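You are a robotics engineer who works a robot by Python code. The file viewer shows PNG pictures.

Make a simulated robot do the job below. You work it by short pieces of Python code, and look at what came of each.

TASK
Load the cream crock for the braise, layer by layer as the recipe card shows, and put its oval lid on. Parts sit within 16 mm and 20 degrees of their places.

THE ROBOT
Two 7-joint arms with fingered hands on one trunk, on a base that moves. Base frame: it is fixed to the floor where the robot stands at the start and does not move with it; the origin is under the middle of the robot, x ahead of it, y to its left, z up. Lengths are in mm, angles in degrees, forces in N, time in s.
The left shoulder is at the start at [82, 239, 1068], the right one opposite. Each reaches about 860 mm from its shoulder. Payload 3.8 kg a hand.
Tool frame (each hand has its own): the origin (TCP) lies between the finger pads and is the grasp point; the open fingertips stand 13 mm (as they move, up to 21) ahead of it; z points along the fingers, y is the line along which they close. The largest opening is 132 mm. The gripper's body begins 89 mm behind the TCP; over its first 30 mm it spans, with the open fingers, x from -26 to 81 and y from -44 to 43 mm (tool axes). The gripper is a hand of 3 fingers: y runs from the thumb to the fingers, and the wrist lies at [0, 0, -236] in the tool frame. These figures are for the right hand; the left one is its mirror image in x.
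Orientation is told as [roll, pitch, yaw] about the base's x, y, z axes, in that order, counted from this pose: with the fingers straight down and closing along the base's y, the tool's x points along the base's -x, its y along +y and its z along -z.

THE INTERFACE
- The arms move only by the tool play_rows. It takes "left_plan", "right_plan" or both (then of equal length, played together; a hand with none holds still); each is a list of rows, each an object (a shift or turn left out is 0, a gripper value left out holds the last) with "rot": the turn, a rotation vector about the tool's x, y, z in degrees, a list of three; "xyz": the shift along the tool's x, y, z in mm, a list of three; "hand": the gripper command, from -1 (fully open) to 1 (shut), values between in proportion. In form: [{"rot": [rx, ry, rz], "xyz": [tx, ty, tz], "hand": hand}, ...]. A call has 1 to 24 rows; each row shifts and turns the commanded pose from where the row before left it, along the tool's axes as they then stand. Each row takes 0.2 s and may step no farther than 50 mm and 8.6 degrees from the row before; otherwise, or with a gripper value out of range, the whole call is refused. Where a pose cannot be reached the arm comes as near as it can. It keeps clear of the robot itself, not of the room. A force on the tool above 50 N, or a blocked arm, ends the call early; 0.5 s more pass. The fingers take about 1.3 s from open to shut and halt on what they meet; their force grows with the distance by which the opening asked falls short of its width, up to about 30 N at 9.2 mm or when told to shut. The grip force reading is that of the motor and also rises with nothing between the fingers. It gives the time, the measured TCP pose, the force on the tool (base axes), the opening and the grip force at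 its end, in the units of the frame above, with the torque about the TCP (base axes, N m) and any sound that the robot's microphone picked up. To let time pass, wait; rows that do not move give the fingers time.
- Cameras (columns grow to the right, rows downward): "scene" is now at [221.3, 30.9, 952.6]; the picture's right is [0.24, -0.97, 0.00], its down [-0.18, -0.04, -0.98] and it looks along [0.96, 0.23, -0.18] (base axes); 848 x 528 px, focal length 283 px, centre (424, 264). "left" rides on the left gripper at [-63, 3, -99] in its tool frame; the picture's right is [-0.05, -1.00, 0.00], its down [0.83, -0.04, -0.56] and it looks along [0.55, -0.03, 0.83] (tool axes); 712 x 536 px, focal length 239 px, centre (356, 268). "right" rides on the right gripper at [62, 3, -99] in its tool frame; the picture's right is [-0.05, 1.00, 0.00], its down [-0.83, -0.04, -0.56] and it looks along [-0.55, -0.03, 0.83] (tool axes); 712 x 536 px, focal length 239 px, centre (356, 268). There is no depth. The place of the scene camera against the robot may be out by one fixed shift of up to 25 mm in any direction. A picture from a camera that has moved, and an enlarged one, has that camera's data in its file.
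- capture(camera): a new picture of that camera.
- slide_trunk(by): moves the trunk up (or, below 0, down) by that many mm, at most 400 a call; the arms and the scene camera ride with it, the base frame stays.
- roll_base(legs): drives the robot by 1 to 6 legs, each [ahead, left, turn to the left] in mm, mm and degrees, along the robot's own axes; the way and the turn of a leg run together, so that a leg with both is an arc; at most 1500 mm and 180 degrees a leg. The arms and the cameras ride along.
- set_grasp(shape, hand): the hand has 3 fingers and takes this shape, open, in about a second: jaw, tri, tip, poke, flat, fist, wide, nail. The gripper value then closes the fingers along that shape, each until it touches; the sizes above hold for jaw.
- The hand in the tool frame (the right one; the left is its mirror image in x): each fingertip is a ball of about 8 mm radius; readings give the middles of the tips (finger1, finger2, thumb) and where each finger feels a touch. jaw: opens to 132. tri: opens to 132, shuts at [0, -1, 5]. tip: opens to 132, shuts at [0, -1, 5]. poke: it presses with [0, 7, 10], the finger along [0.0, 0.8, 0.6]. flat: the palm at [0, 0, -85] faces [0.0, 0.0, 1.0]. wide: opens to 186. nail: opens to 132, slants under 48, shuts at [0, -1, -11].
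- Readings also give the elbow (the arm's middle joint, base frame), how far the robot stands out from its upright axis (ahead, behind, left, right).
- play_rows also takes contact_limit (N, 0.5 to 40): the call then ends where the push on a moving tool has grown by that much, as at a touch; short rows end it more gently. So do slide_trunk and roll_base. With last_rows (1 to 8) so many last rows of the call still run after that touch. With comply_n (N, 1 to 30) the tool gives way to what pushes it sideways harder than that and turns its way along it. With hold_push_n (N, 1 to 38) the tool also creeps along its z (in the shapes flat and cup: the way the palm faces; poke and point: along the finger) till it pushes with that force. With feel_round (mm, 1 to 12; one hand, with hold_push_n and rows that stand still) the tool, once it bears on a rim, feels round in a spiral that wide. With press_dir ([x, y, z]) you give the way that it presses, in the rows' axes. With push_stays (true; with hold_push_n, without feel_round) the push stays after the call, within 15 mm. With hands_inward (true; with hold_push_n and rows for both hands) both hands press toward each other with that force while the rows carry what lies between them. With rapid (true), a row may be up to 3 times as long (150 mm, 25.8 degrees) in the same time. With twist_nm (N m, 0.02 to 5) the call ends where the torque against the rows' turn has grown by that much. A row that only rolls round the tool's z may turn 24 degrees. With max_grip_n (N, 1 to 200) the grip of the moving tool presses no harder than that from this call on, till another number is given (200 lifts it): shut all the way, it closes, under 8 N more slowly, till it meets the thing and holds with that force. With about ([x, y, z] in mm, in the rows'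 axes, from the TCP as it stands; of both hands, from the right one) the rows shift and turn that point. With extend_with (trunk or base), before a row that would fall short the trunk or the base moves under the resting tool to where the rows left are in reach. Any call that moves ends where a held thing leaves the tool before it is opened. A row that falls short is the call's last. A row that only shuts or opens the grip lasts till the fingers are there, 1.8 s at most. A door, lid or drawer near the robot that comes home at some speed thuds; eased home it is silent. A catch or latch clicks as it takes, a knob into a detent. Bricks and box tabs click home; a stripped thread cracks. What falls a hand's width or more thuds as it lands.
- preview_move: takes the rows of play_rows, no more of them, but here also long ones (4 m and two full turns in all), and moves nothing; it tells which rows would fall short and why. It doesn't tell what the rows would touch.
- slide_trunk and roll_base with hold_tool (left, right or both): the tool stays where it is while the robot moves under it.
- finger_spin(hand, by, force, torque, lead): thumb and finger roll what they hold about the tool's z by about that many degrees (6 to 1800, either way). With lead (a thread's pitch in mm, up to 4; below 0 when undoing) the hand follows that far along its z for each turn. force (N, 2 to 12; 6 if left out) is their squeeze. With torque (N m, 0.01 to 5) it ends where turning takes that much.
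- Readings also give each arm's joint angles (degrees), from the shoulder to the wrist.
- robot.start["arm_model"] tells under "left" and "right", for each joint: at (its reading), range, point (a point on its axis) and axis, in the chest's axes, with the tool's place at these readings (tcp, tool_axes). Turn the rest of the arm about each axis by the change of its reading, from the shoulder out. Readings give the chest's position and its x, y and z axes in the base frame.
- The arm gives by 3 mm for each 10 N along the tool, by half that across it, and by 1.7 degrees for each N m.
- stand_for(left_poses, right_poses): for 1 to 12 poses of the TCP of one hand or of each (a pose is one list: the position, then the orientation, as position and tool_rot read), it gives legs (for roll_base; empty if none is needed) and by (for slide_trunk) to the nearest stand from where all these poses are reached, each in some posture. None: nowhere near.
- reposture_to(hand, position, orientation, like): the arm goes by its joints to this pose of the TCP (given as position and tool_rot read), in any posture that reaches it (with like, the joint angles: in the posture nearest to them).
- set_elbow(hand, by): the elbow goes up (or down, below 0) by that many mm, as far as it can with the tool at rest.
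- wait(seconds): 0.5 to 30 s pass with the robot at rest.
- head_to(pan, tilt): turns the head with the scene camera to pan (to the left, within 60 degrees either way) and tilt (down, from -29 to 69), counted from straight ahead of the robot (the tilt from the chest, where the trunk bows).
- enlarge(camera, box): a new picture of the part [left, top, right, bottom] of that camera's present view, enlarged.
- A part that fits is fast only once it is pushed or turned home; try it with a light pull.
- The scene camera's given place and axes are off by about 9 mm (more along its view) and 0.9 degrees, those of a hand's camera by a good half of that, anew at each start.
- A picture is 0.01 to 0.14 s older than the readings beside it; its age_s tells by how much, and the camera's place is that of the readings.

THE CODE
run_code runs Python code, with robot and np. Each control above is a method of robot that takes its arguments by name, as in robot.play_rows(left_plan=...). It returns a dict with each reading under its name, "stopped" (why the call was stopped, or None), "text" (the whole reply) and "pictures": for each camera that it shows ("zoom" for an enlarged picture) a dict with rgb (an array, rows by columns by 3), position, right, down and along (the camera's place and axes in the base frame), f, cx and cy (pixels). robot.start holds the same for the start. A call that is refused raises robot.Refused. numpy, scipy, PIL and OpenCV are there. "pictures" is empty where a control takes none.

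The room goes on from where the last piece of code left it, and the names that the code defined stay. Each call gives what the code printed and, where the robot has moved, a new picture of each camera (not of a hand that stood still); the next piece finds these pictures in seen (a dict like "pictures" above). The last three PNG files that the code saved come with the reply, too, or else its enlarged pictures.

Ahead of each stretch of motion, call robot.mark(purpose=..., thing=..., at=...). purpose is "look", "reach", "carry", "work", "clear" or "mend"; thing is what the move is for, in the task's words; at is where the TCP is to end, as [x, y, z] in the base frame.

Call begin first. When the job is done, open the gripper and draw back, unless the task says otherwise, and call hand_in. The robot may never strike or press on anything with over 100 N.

Request:
begin()

```text
The code runs in /workdir/runs/start0.
t: 0.0
left_position: [340.4, 421.9, 1114.7]
left_tool_rot: [0.0, 0.0, 0.0]
left_ft_force: [0.1, 0.8, 0.0]
left_torque: [0.02, -0.03, 0.0]
left_gripper_width: 132.1
left_grip_force: 0.0
left_shape: jaw
left_fingertips: [[-11.8, 74.2, 5.4], [11.9, 74.3, 5.1], [-0.5, -76.0, 3.9]]
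left_joint angles: [69.6, 124.0, -13.6, 105.0, -52.6, 110.2, -64.5]
left_elbow: [84.1, 517.7, 1228.5]
right_position: [365.5, 68.8, 1113.5]
right_tool_rot: [-0.1, 0.0, 0.0]
right_ft_force: [-0.2, 0.7, 0.6]
right_torque: [-0.02, -0.04, -0.01]
right_gripper_width: 132.0
right_grip_force: 0.1
right_shape: jaw
right_fingertips: [[12.1, 74.5, 4.8], [-11.7, 74.0, 4.4], [0.4, -74.6, 3.6]]
right_joint angles: [136.3, 28.0, -51.3, 88.2, 111.8, -115.2, 9.8]
right_elbow: [383.7, -195.7, 1214.8]
trunk travel left (down, up): [-375.0, 107.0]
robot x, y, heading: [-1.2, 2.8, 0.3]
stands out: [451.0, 280.0, 595.0, 298.0]
chest position: [42.7, 0.3, 1075.4]
chest axes: [[0.8929, 0.0, -0.4503], [0.0, 1.0, 0.0], [0.4503, 0.0, 0.8929]]
head pan, tilt: [13.7, 10.5]
at 0 s; pictures: scene, right, left
```

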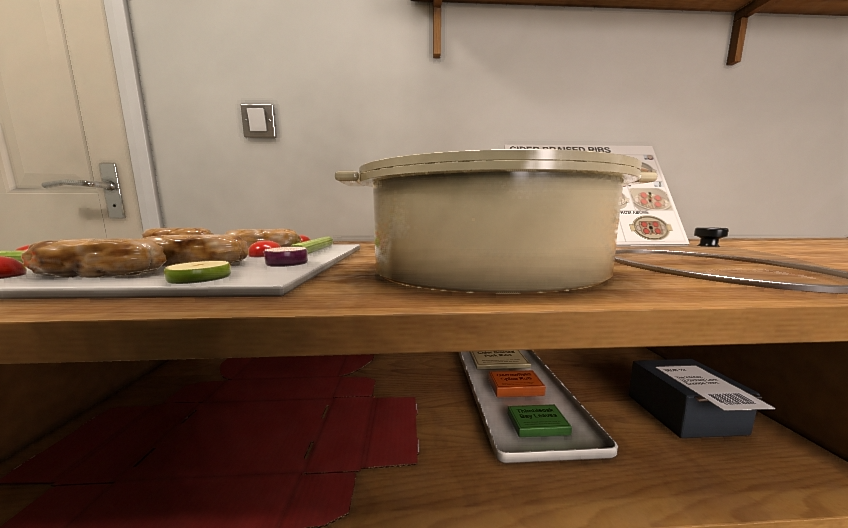

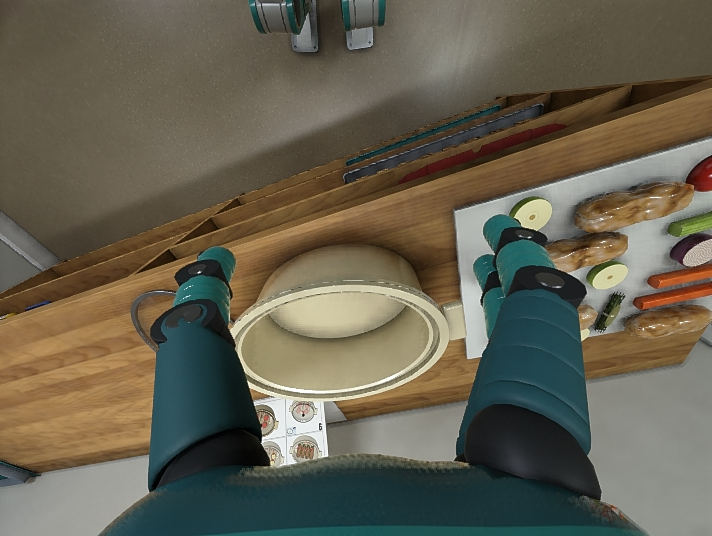

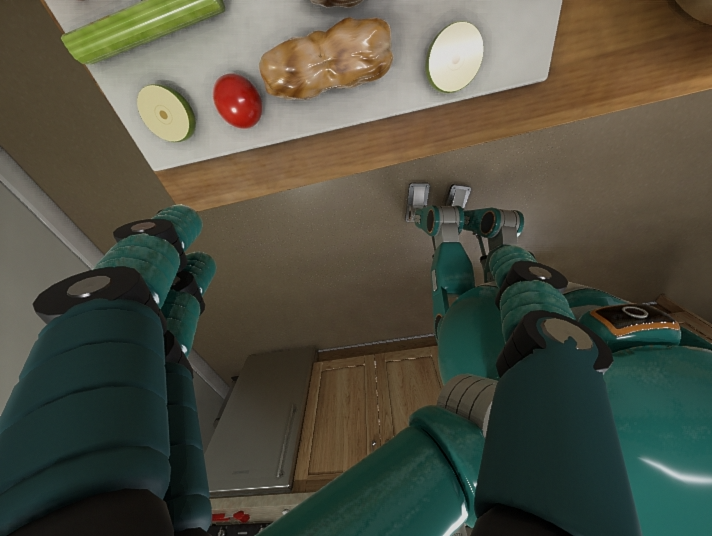

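```python
import json
s=robot.start
for k,v in s.items():
    if k not in('pictures','text'): print(k,v)
for c,p in s['pictures'].items():
    print(c,{k:v for k,v in p.items() if k!='rgb'})
r=robot.enlarge(camera='right',box=[230,380,350,480])
r=robot.enlarge(camera='scene',box=[560,130,760,260])
print(dir(robot))
```

```text
stopped None
t 0.0
left_position [340.4, 421.9, 1114.7]
left_tool_rot [0.0, 0.0, 0.0]
left_ft_force [0.1, 0.8, 0.0]
left_torque [0.02, -0.03, 0.0]
left_gripper_width 132.1
left_grip_force 0.0
left_shape jaw
left_fingertips [[-11.8, 74.2, 5.4], [11.9, 74.3, 5.1], [-0.5, -76.0, 3.9]]
left_joint angles [69.6, 124.0, -13.6, 105.0, -52.6, 110.2, -64.5]
left_elbow [84.1, 517.7, 1228.5]
right_position [365.5, 68.8, 1113.5]
right_tool_rot [-0.1, 0.0, 0.0]
right_ft_force [-0.2, 0.7, 0.6]
right_torque [-0.02, -0.04, -0.01]
right_gripper_width 132.0
right_grip_force 0.1
right_shape jaw
right_fingertips [[12.1, 74.5, 4.8], [-11.7, 74.0, 4.4], [0.4, -74.6, 3.6]]
right_joint angles [136.3, 28.0, -51.3, 88.2, 111.8, -115.2, 9.8]
right_elbow [383.7, -195.7, 1214.8]
trunk travel left (down, up) [-375.0, 107.0]
robot x, y, heading [-1.2, 2.8, 0.3]
stands out [451.0, 280.0, 595.0, 298.0]
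chest position [42.7, 0.3, 1075.4]
chest axes [[0.8929, 0.0, -0.4503], [0.0, 1.0, 0.0], [0.4503, 0.0, 0.8929]]
head pan, tilt [13.7, 10.5]
arm_model {'left': {'at': [69.61, 123.97, -13.55, 104.99, -52.64, 110.23, -64.45], 'range': [[-66.0, 170.0], [-23.0, 147.0], [-147.0, 147.0], [2.0, 144.0], [-164.0, 164.0], [-115.0, 115.0], [-172.0, 172.0]], 'point': [[20.0, 173.9, 0.0], [39.1, 239.0, 12.7], [12.9, 324.6, 49.4], [-31.9, 518.9, 159.0], [21.7, 504.3, 241.8], [143.2, 422.5, 381.5], [168.0, 422.5, 332.4]], 'axis': [[0.0, -0.9553, -0.2955], [0.3483, -0.277, 0.8955], [0.2707, -0.8849, -0.379], [0.7908, 0.4289, -0.4366], [-0.6003, 0.4043, -0.6901], [0.3849, 0.9024, 0.1938], [-0.4503, 0.0003, 0.8929]], 'slides': [False, False, False, False, False, False, False], 'tcp': [249.6, 422.4, 170.5], 'tool_axes': [[-0.8929, -0.0004, -0.4503], [-0.0002, 1.0, -0.0004], [0.4503, -0.0003, -0.8929]]}, 'right': {'at': [136.29, 28.04, -51.33, 88.17, 111.82, -115.17, 9.76], 'range': [[-66.0, 170.0], [-23.0, 147.0], [-147.0, 147.0], [2.0, 144.0], [-164.0, 164.0], [-115.0, 115.0], [-172.0, 172.0]], 'point': [[20.0, -173.9, 0.0], [34.1, -232.5, 33.6], [99.7, -229.6, 104.5], [242.5, -196.5, 278.7], [231.7, -111.5, 329.7], [165.3, 69.0, 392.6], [190.0, 69.0, 343.4]], 'axis': [[0.0, -0.9553, 0.2955], [0.7228, -0.2042, -0.6602], [0.6787, 0.0299, 0.7338], [-0.6456, -0.452, 0.6155], [-0.3282, 0.892, 0.3108], [0.8801, 0.1693, 0.4436], [0.4501, 0.0, -0.893]], 'slides': [False, False, False, False, False, False, False], 'tcp': [271.6, 69.0, 181.5], 'tool_axes': [[-0.893, 0.0003, -0.4501], [0.0002, 1.0, 0.0001], [0.4501, 0.0, -0.893]]}}
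scene {'position': array([221.3,  30.9, 952.6]), 'right': array([ 0.2375, -0.9714,  0.    ]), 'down': array([-0.1764, -0.0431, -0.9834]), 'along': array([ 0.9552,  0.2335, -0.1816]), 'f': 283.1, 'cx': 424.0, 'cy': 264.0, 'age_s': 0.038}
right {'position': array([ 303.4,   72.5, 1211.5]), 'right': array([ 5.320e-02,  9.985e-01, -8.000e-04]), 'down': array([ 0.8307, -0.0438,  0.555 ]), 'along': array([ 0.5542, -0.0303, -0.8318]), 'f': 239.0, 'cx': 356.0, 'cy': 268.0, 'age_s': 0.047}
left {'position': array([ 404. ,  426.2, 1212.8]), 'right': array([ 5.350e-02, -9.985e-01,  7.000e-04]), 'down': array([-0.8303, -0.0441,  0.5555]), 'along': array([-0.5547, -0.0303, -0.8315]), 'f': 239.0, 'cx': 356.0, 'cy': 268.0, 'age_s': 0.046}
['Refused', '__class__', '__delattr__', '__dict__', '__dir__', '__doc__', '__eq__', '__firstlineno__', '__format__', '__ge__', '__getattr__', '__getattribute__', '__getstate__', '__gt__', '__hash__', '__init__', '__init_subclass__', '__le__', '__lt__', '__module__', '__ne__', '__new__', '__reduce__', '__reduce_ex__', '__repr__', '__setattr__', '__sizeof__', '__static_attributes__', '__str__', '__subclasshook__', '__weakref__', '_answer', '_n', 'start']
at 0 s; pictures: 002_zoom.png, 003_zoom.png
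```

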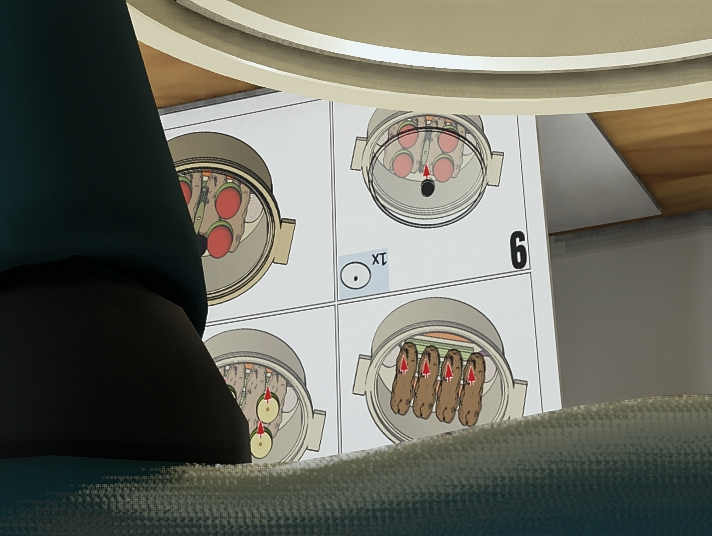

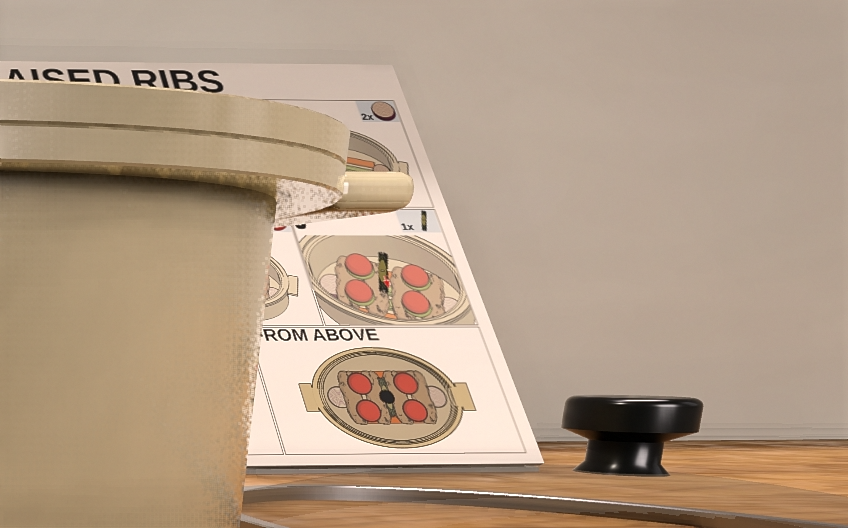

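```python
import numpy as np, cv2
from PIL import Image
from scipy.spatial.transform import Rotation as Rot
np.set_printoptions(precision=1,suppress=True)
def ray(p,u,v):
    d=np.array(p['along'])+np.array(p['right'])*(u-p['cx'])/p['f']+np.array(p['down'])*(v-p['cy'])/p['f']
    return np.array(p['position'],float),d/np.linalg.norm(d)
def onz(p,u,v,z):
    o,d=ray(p,u,v); return o+d*(z-o[2])/d[2]
def tri(*obs):
    A=np.zeros((3,3));b=np.zeros(3);rs=[]
    for p,u,v in obs:
        o,d=ray(p,u,v);M=np.eye(3)-np.outer(d,d);A+=M;b+=M@o;rs.append((o,M))
    x=np.linalg.solve(A,b)
    return x,[round(float(np.linalg.norm(M@(x-o))),1) for o,M in rs]
def proj(p,X):
    d=np.array(X,float)-p['position'];z=d@p['along']
    return np.array([p['cx']+p['f']*(d@p['right'])/z,p['cy']+p['f']*(d@p['down'])/z])
P0=robot.start['pictures']
S,Rr,L=P0['scene'],P0['right'],P0['left']
print('board corner near-right',tri((S,284,291),(Rr,454,209),(L,549,79)))
print('board corner far-right',tri((S,360,245),(Rr,468,358)))
print('apple',tri((S,197,265),(Rr,532,213),(L,456,57)))
print('crock handle L',tri((S,338,176),(Rr,464,320)))
for c in P0: Image.fromarray(P0[c]['rgb']).resize((P0[c]['rgb'].shape[1]*2,P0[c]['rgb'].shape[0]*2),Image.LANCZOS).save(f's_{c}.png')
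```

```text
board corner near-right (array([436.8, 212.8, 877.2]), [5.0, 7.0, 5.8])
board corner far-right (array([769.8, 298.7, 883.7]), [5.4, 5.4])
apple (array([445.7, 322.8, 891.5]), [8.0, 11.1, 8.1])
crock handle L (array([532.7, 203.7, 993.6]), [6.1, 6.1])
at 0 s; pictures: s_scene.png, s_right.png, s_left.png
```

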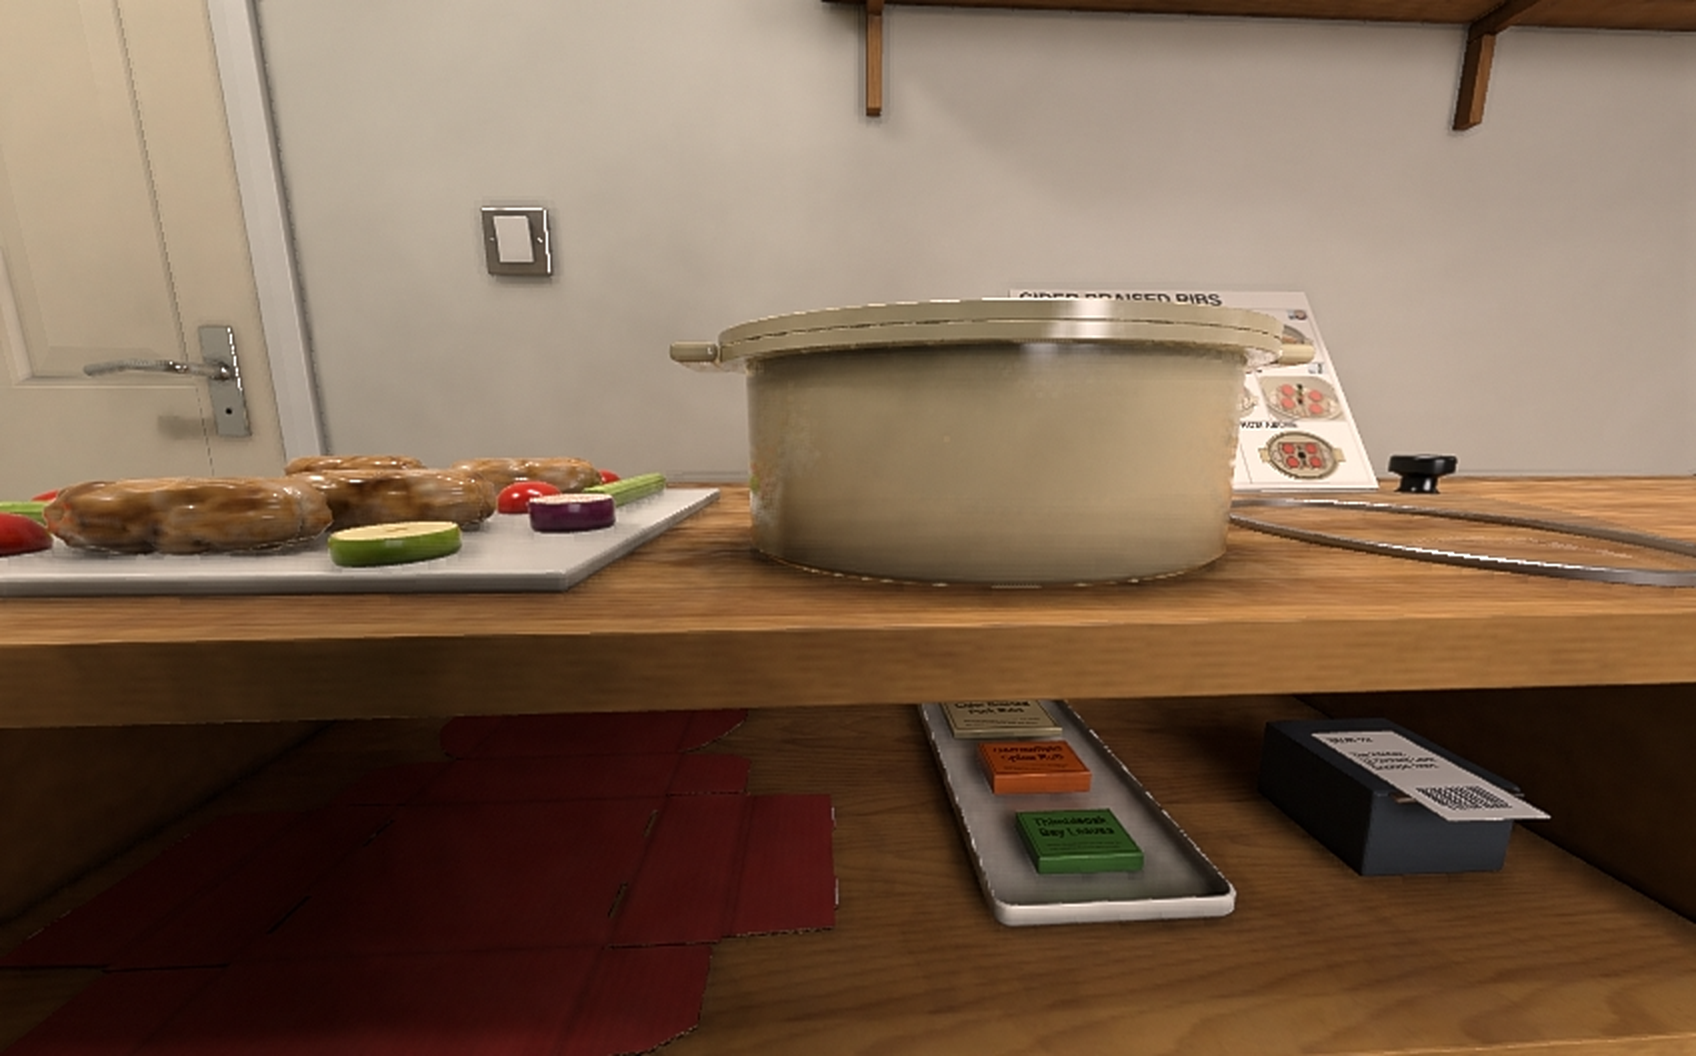

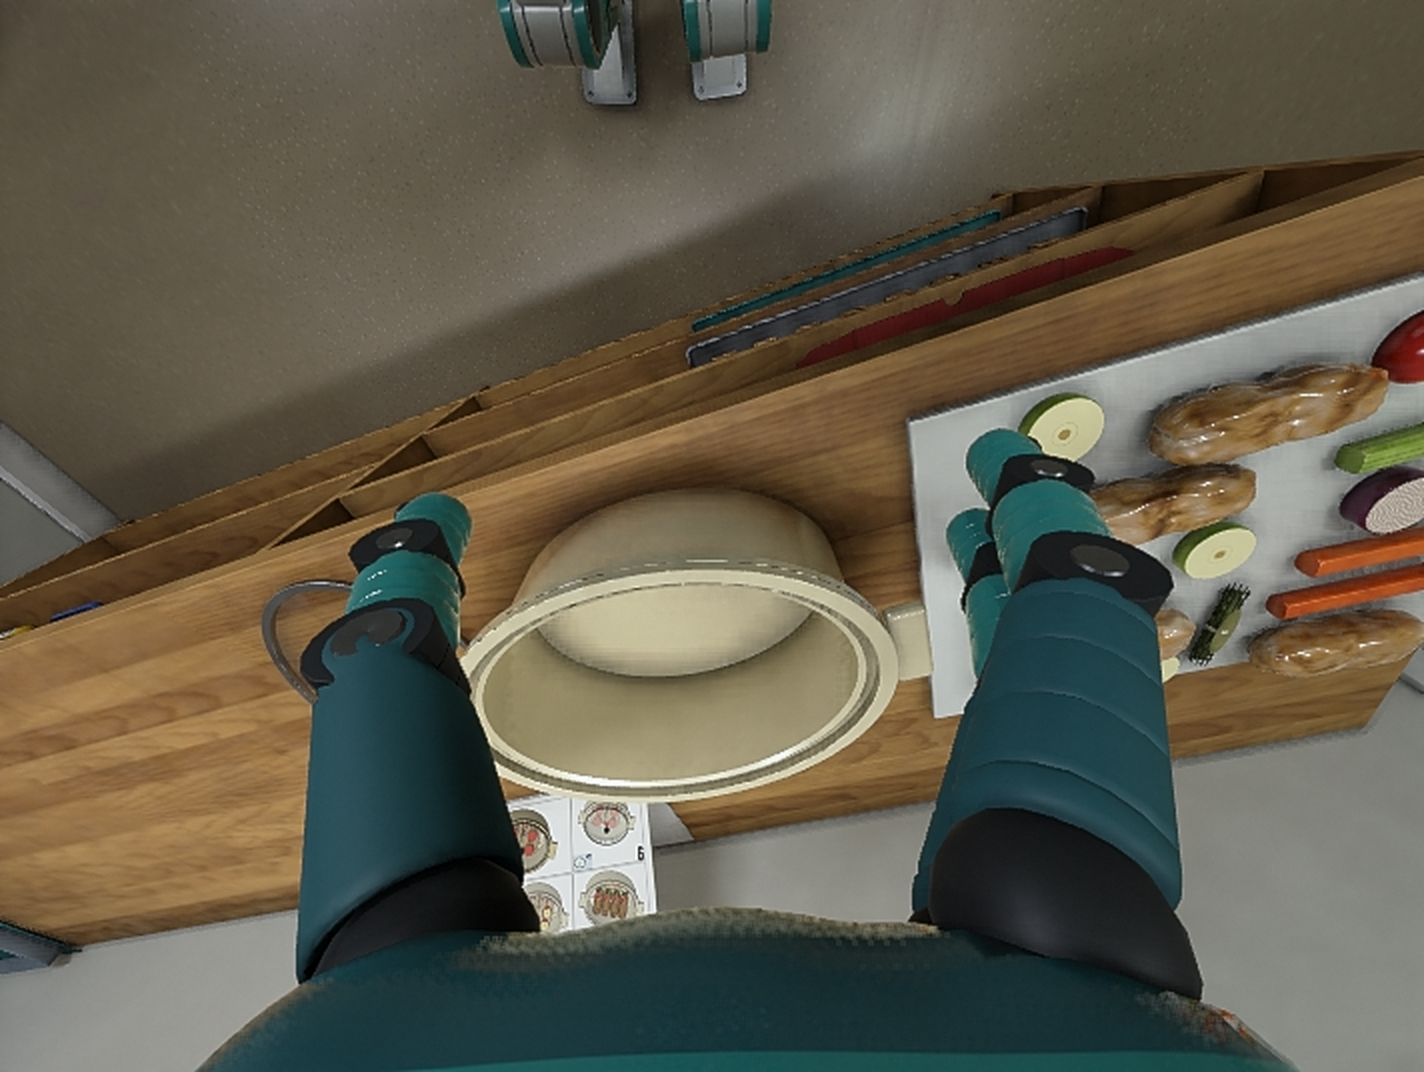

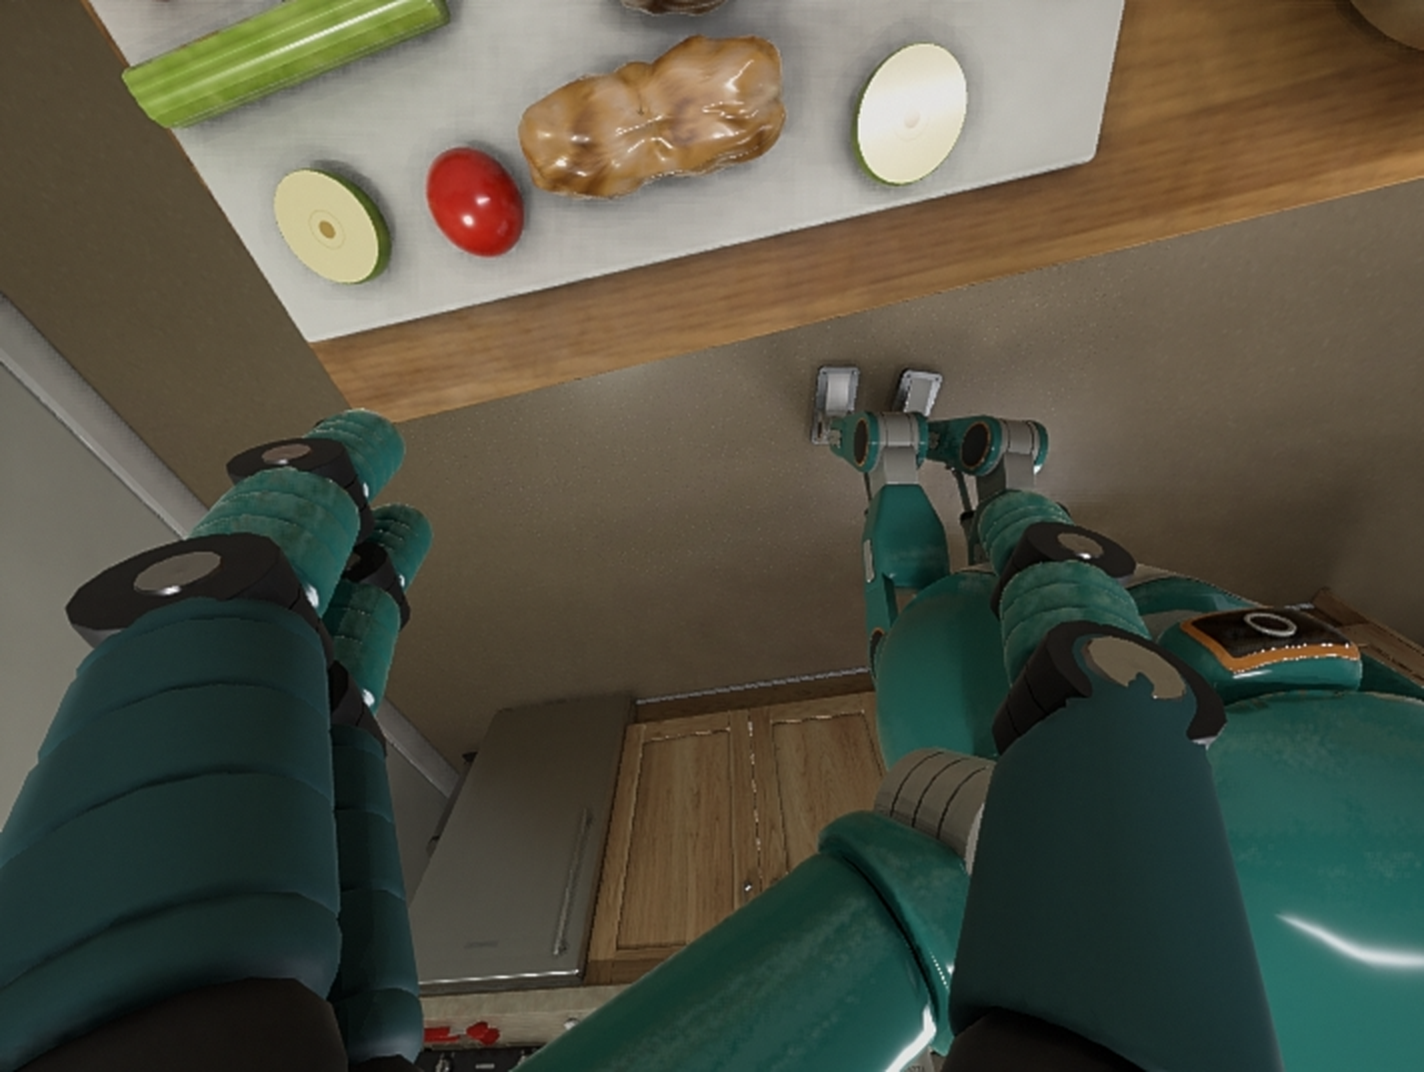

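```python
robot.mark(purpose="look",thing="recipe card",at=[365,69,1220])
r=robot.slide_trunk(by=107)
print(r['text'])
```

```text
t: 1.9
left_position: [343.5, 422.7, 1218.3]
left_tool_rot: [-0.1, 0.2, -0.1]
left_ft_force: [-0.1, 0.0, 0.0]
left_torque: [0.0, 0.03, 0.04]
left_gripper_width: 132.1
left_grip_force: 0.1
left_shape: jaw
left_fingertips: [[-11.8, 74.2, 5.4], [11.9, 74.3, 5.1], [-0.5, -76.0, 3.9]]
left_joint angles: [2.7, 132.7, 16.9, 92.5, -46.6, 96.4, -76.0]
left_elbow: [52.3, 477.5, 1400.7]
right_position: [367.8, 69.4, 1218.0]
right_tool_rot: [-0.2, 0.4, 0.0]
right_ft_force: [-0.1, 0.2, 0.1]
right_torque: [-0.02, 0.0, 0.01]
right_gripper_width: 132.0
right_grip_force: 0.0
right_shape: jaw
right_fingertips: [[12.1, 74.5, 4.8], [-11.7, 74.0, 4.4], [0.4, -74.6, 3.6]]
right_joint angles: [115.7, 22.6, -51.6, 77.2, 105.8, -115.0, -3.2]
right_elbow: [324.2, -194.7, 1320.1]
trunk travel left (down, up): [-482.0, 0.0]
robot x, y, heading: [-1.1, 2.8, 0.3]
stands out: [431.0, 280.0, 548.0, 303.0]
chest position: [-15.6, 0.4, 1182.0]
chest axes: [[0.9923, -0.0002, -0.1239], [0.0001, 1.0, -0.0003], [0.1239, 0.0002, 0.9923]]
head pan, tilt: [13.7, 10.5]
at 2 s; pictures: scene, right, left
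```

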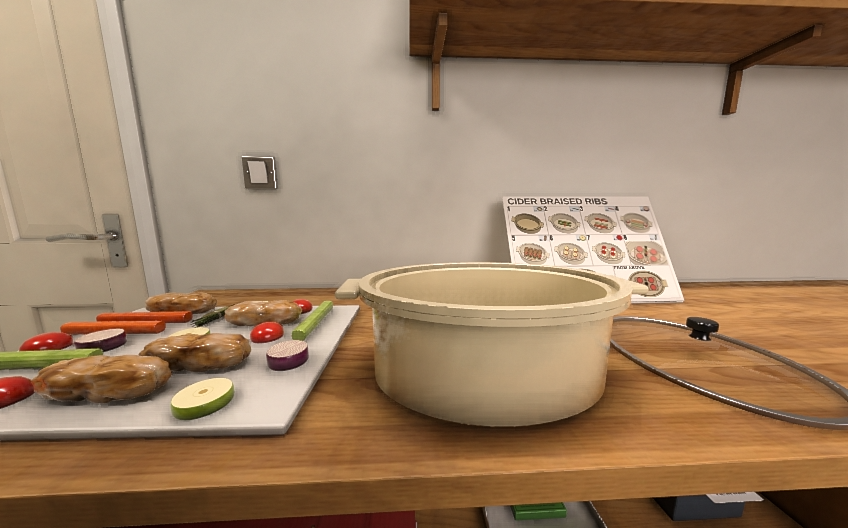

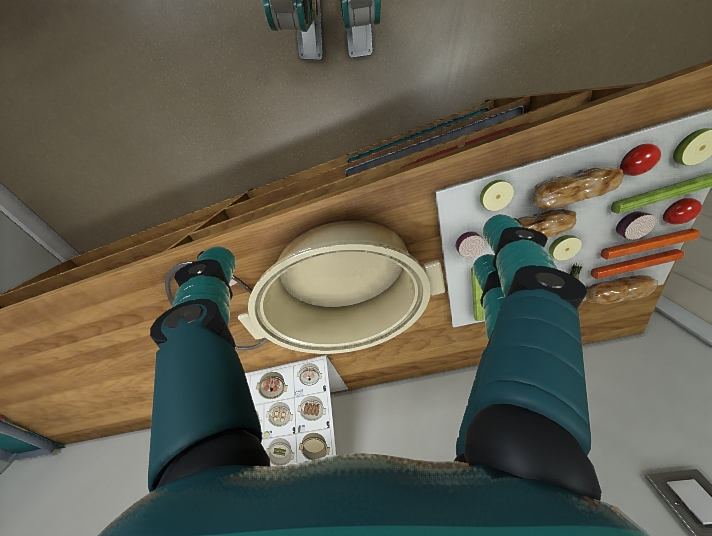

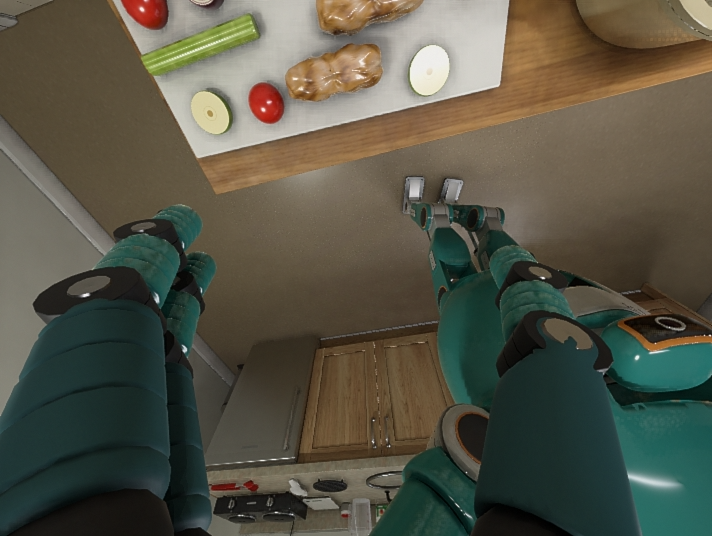

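```python
P1=dict(seen)
print({k:v for k,v in P1['scene'].items() if k!='rgb'})
z=robot.enlarge(camera='scene',box=[495,190,690,310])
z=robot.enlarge(camera='scene',box=[500,200,600,268])
z=robot.enlarge(camera='scene',box=[575,200,675,268])
```

```text
{'position': array([ 236.1,   31.2, 1092.4]), 'right': array([ 0.2, -1. , -0. ]), 'down': array([-0.2, -0. , -1. ]), 'along': array([ 1. ,  0.2, -0.2]), 'f': 283.1, 'cx': 424.0, 'cy': 264.0, 'age_s': 0.02}
at 2 s; pictures: 006_zoom.png, 007_zoom.png, 008_zoom.png
```

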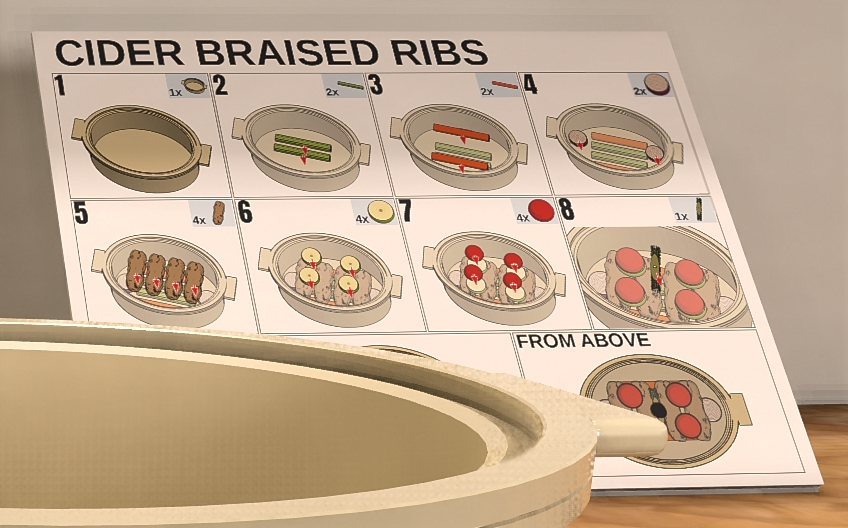

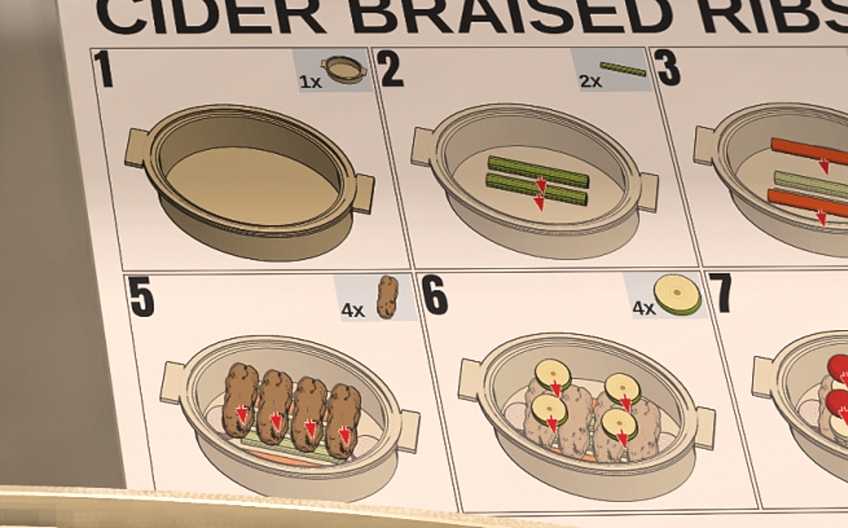

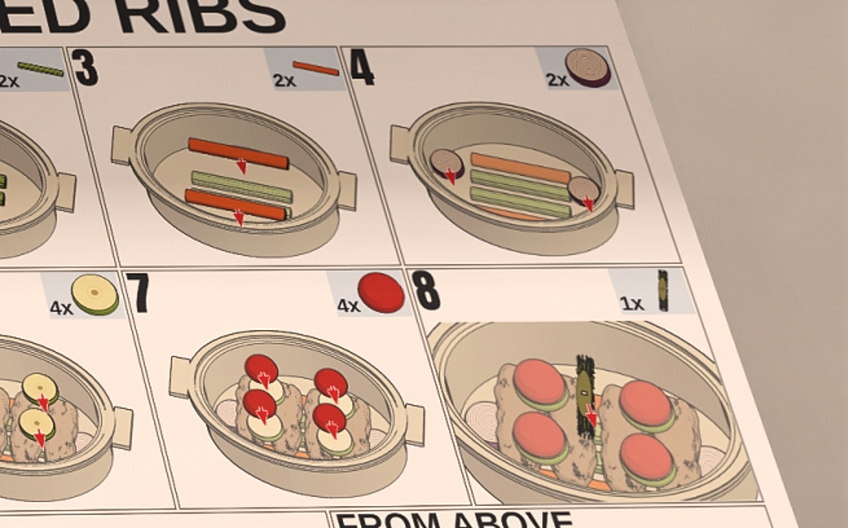

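```python
Z={}
Z['card_s']=z0=robot.enlarge(camera='scene',box=[560,210,701,298])['pictures']['zoom']
Z['card_r']=robot.enlarge(camera='right',box=[235,350,353,439])['pictures']['zoom']
Z['board_s']=robot.enlarge(camera='scene',box=[0,250,370,480])['pictures']['zoom']
Z['board_r']=robot.enlarge(camera='right',box=[420,110,712,330])['pictures']['zoom']
Image.fromarray(Z['card_r']['rgb'][::-1,::-1]).save('a.png')
Image.fromarray(Z['board_s']['rgb']).save('b.png')
Image.fromarray(Z['board_r']['rgb']).save('c.png')
```

```text
at 2 s; pictures: a.png, b.png, c.png
```

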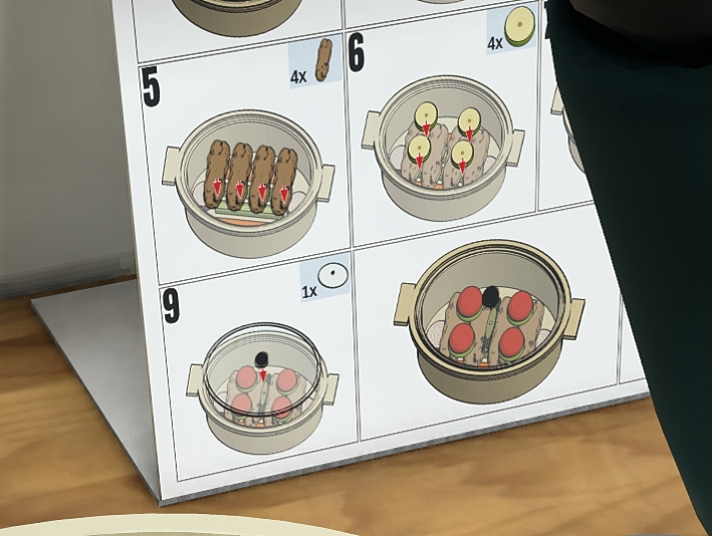

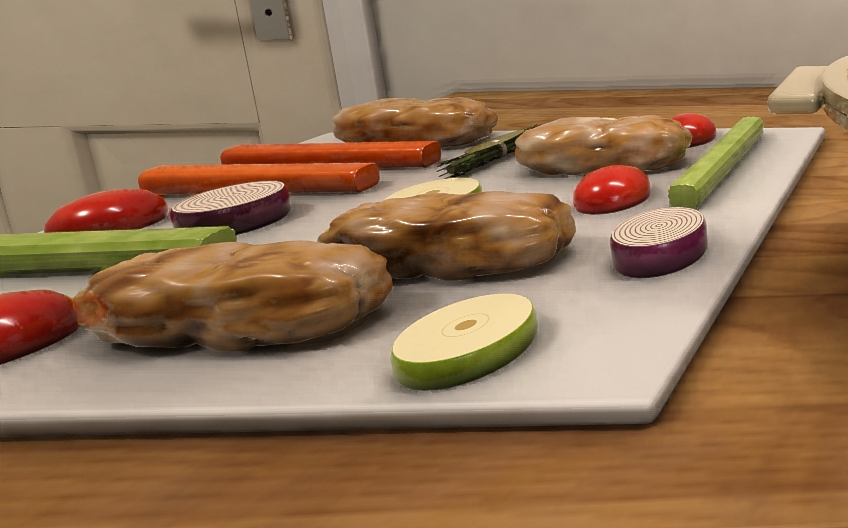

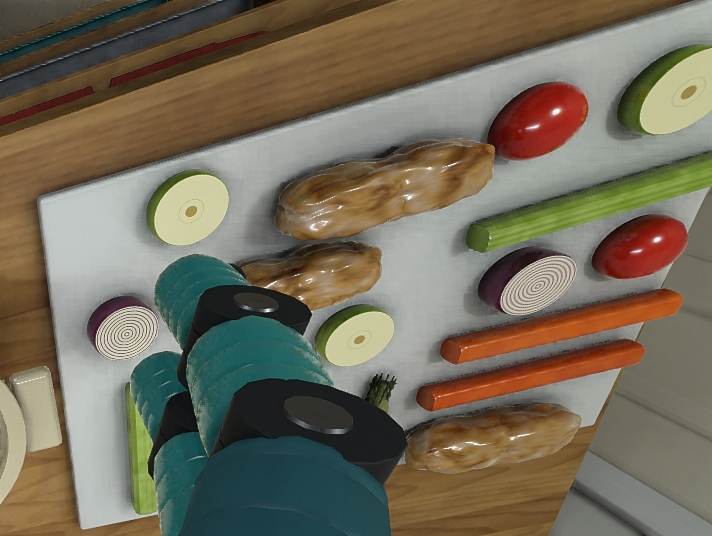

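```python
import os; print(os.listdir('.'))
im=Image.open('003_zoom.png'); print(im.size, im.info)
c=im.crop((240,310,560,480)).resize((1600,850),Image.LANCZOS); c.save('a.png')
Z['card_s2']=robot.enlarge(camera='scene',box=[495,195,636,283])['pictures']['zoom']
Z['card_s3']=robot.enlarge(camera='scene',box=[545,200,686,288])['pictures']['zoom']
Image.fromarray(Z['card_s2']['rgb']).resize((1696,1056),Image.LANCZOS).save('b.png')
Image.fromarray(Z['card_s3']['rgb']).resize((1696,1056),Image.LANCZOS).save('c.png')
```

```text
['now.json', '.link', 's_left.png', '.new', 'a.png', '.mark', 'c.png', '.shown', 's_scene.png', 'printed.txt', 'pics', 's_right.png', 'b.png']
Traceback (most recent call last):
  File "code6", line 2, in <module>
    im=Image.open('003_zoom.png'); print(im.size, im.info)
FileNotFoundError: [Errno 2] No such file or directory: '003_zoom.png'
at 2 s; pictures: none, as the robot has not moved
```

```python
print(sorted(os.listdir('pics')))
im=Image.open('pics/003_zoom.png'); print(im.size, im.info)
c=im.crop((240,310,560,480)).resize((1600,850),Image.LANCZOS); c.save('a.png')
Z['card_s2']=robot.enlarge(camera='scene',box=[495,195,636,283])['pictures']['zoom']
Z['card_s3']=robot.enlarge(camera='scene',box=[545,200,686,288])['pictures']['zoom']
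Image.fromarray(Z['card_s2']['rgb']).resize((1696,1056),Image.LANCZOS).save('b.png')
Image.fromarray(Z['card_s3']['rgb']).resize((1696,1056),Image.LANCZOS).save('c.png')
```

```text
['000_left.json', '000_left.png', '000_right.json', '000_right.png', '000_scene.json', '000_scene.png', '001_left.json', '001_left.png', '001_right.json', '001_right.png', '001_scene.json', '001_scene.png', '002_zoom.json', '002_zoom.png', '003_zoom.json', '003_zoom.png', '005_left.json', '005_left.png', '005_right.json', '005_right.png', '005_scene.json', '005_scene.png', '006_zoom.json', '006_zoom.png', '007_zoom.json', '007_zoom.png', '008_zoom.json', '008_zoom.png', '009_zoom.json', '009_zoom.png', '010_zoom.json', '010_zoom.png', '011_zoom.json', '011_zoom.png', '012_zoom.json', '012_zoom.png']
(848, 528) {}
at 2 s; pictures: a.png, b.png, c.png
```

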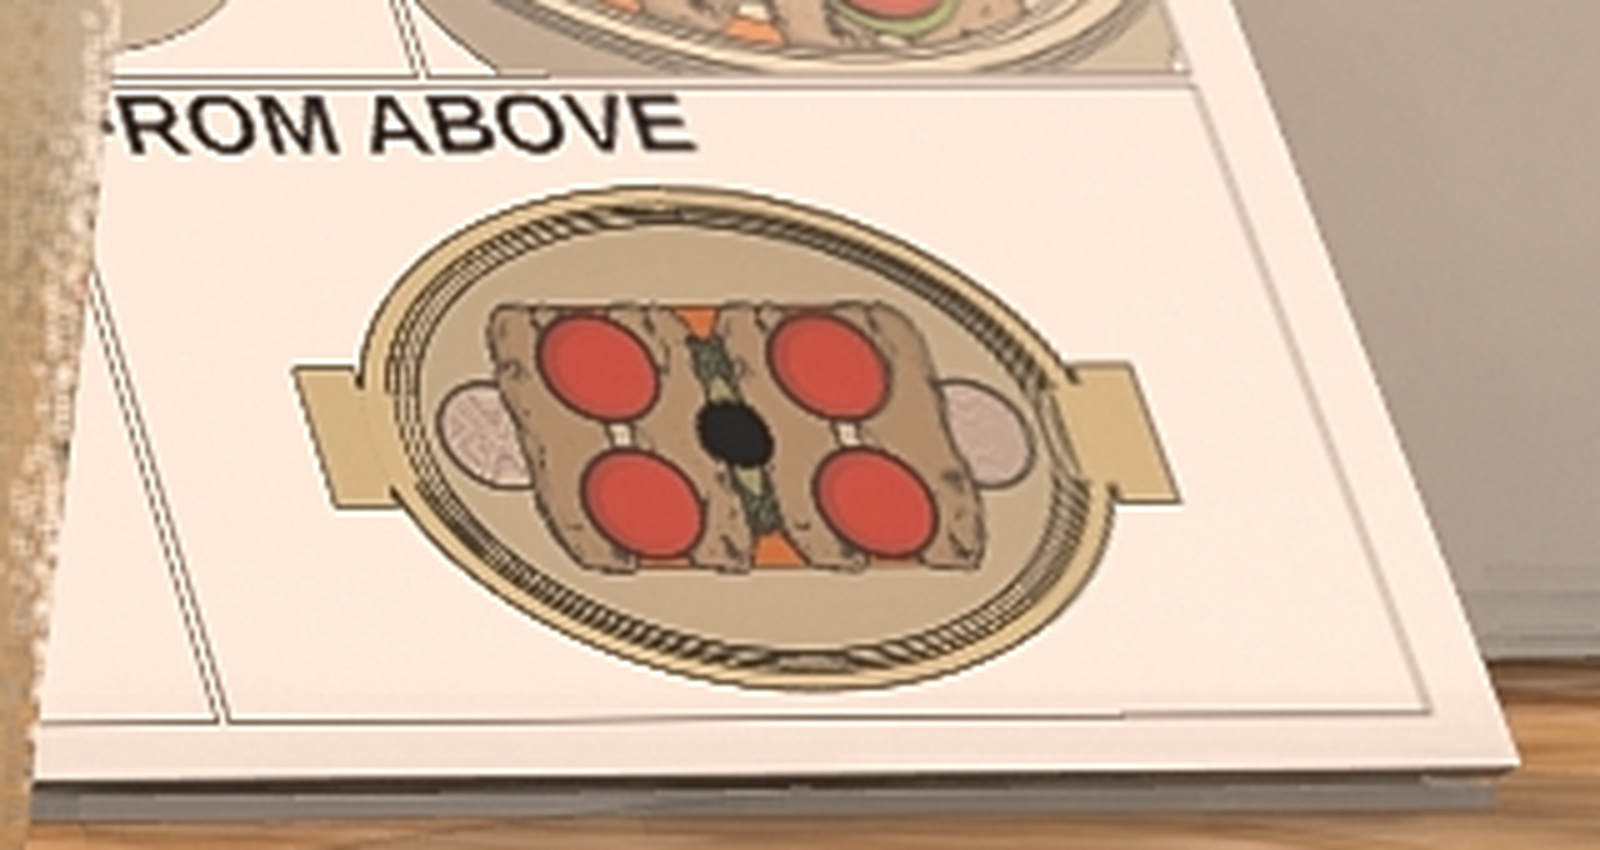

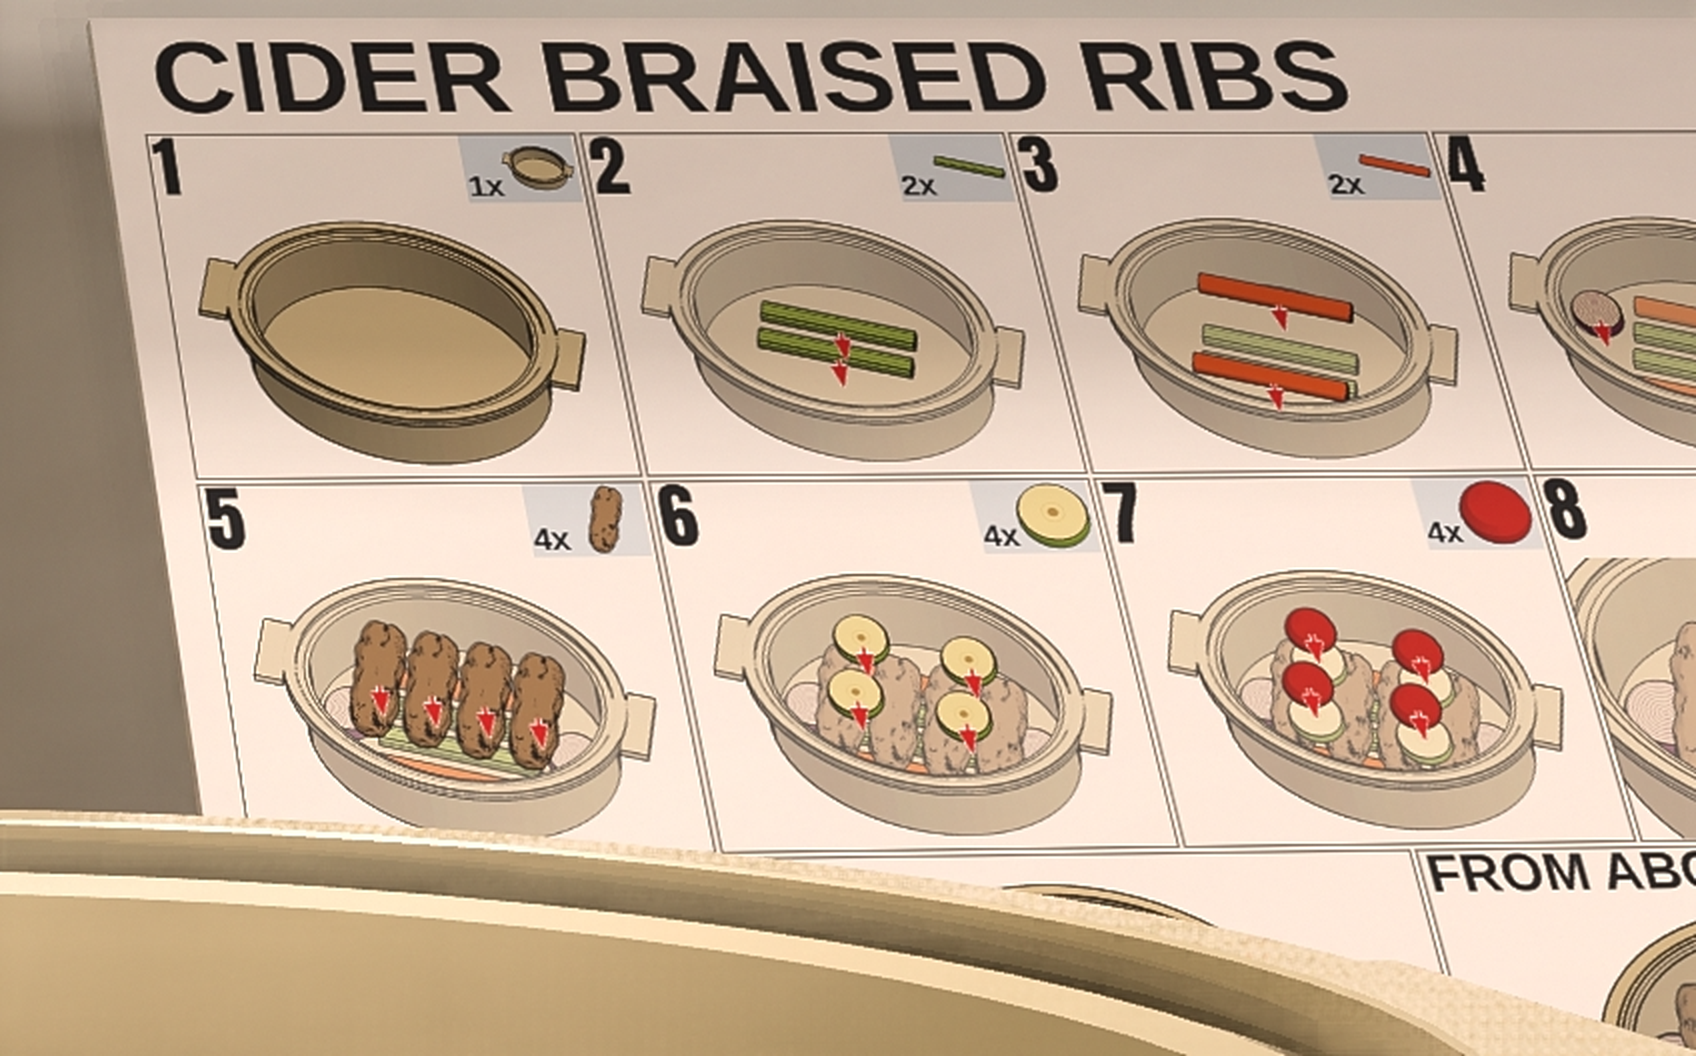

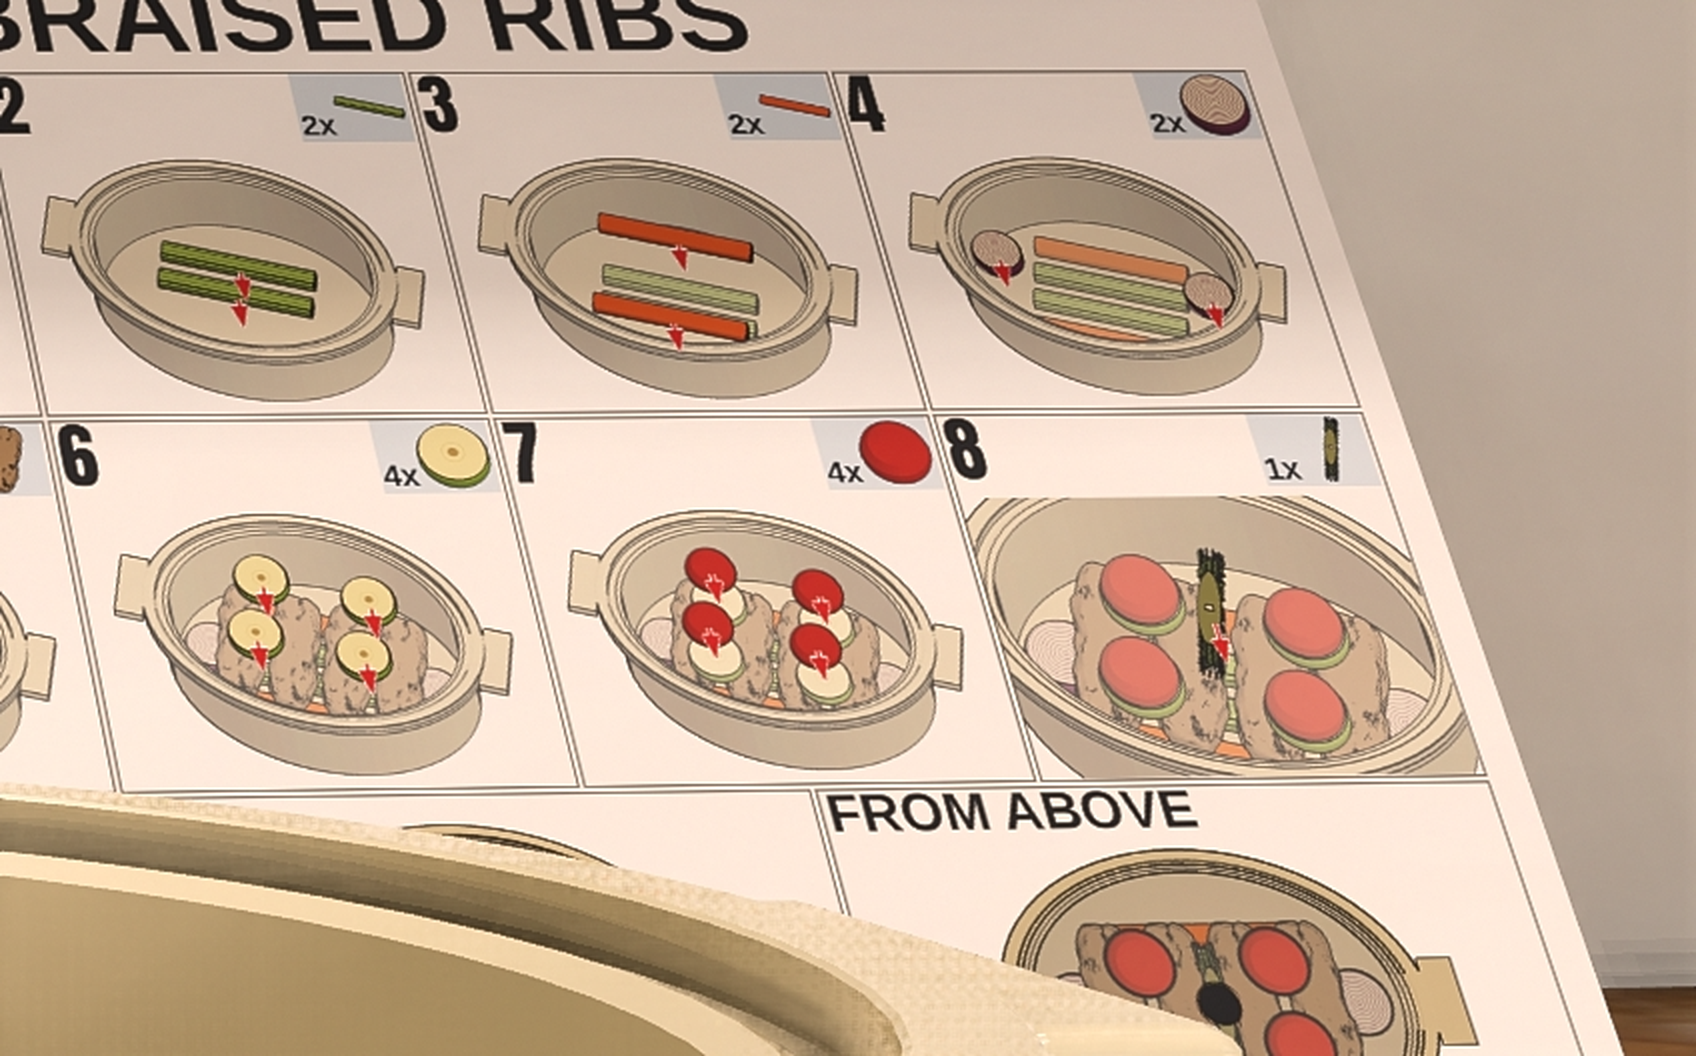

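```python
Z['crock_r']=robot.enlarge(camera='right',box=[225,200,455,373])['pictures']['zoom']
Z['crock_s']=robot.enlarge(camera='scene',box=[325,240,660,448])['pictures']['zoom']
Z['lid_s']=robot.enlarge(camera='scene',box=[590,290,848,450])['pictures']['zoom']
def up(p,name,k=2):
    a=p['rgb'];Image.fromarray(a).resize((a.shape[1]*k,a.shape[0]*k),Image.LANCZOS).save(name)
up(Z['crock_r'],'a.png');up(Z['crock_s'],'b.png');up(Z['lid_s'],'c.png',1)
np.set_printoptions(precision=3,suppress=True)
for n in ['crock_r','crock_s']: print({k:v for k,v in Z[n].items() if k!='rgb'})
print(open('pics/003_zoom.json').read())
```

```text
{'position': array([ 306. ,   73.1, 1314.9]), 'right': array([ 0.05 ,  0.999, -0.005]), 'down': array([ 0.835, -0.039,  0.549]), 'along': array([ 0.548, -0.032, -0.836]), 'f': 739.8, 'cx': 405.5, 'cy': 210.7, 'age_s': 0.029}
{'position': array([ 236.1,   31.2, 1092.4]), 'right': array([ 0.237, -0.971, -0.   ]), 'down': array([-0.178, -0.043, -0.983]), 'along': array([ 0.955,  0.233, -0.183]), 'f': 716.6, 'cx': 250.6, 'cy': 61.5, 'age_s': 0.02}
{"position": [221.3, 30.9, 952.6], "right": [0.2375, -0.9714, 0.0], "down": [-0.1764, -0.0431, -0.9834], "along": [0.9552, 0.2335, -0.1816], "f": 1149.8, "cx": -534.5, "cy": 544.2, "age_s": 0.038}
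at 2 s; pictures: a.png, b.png, c.png
```

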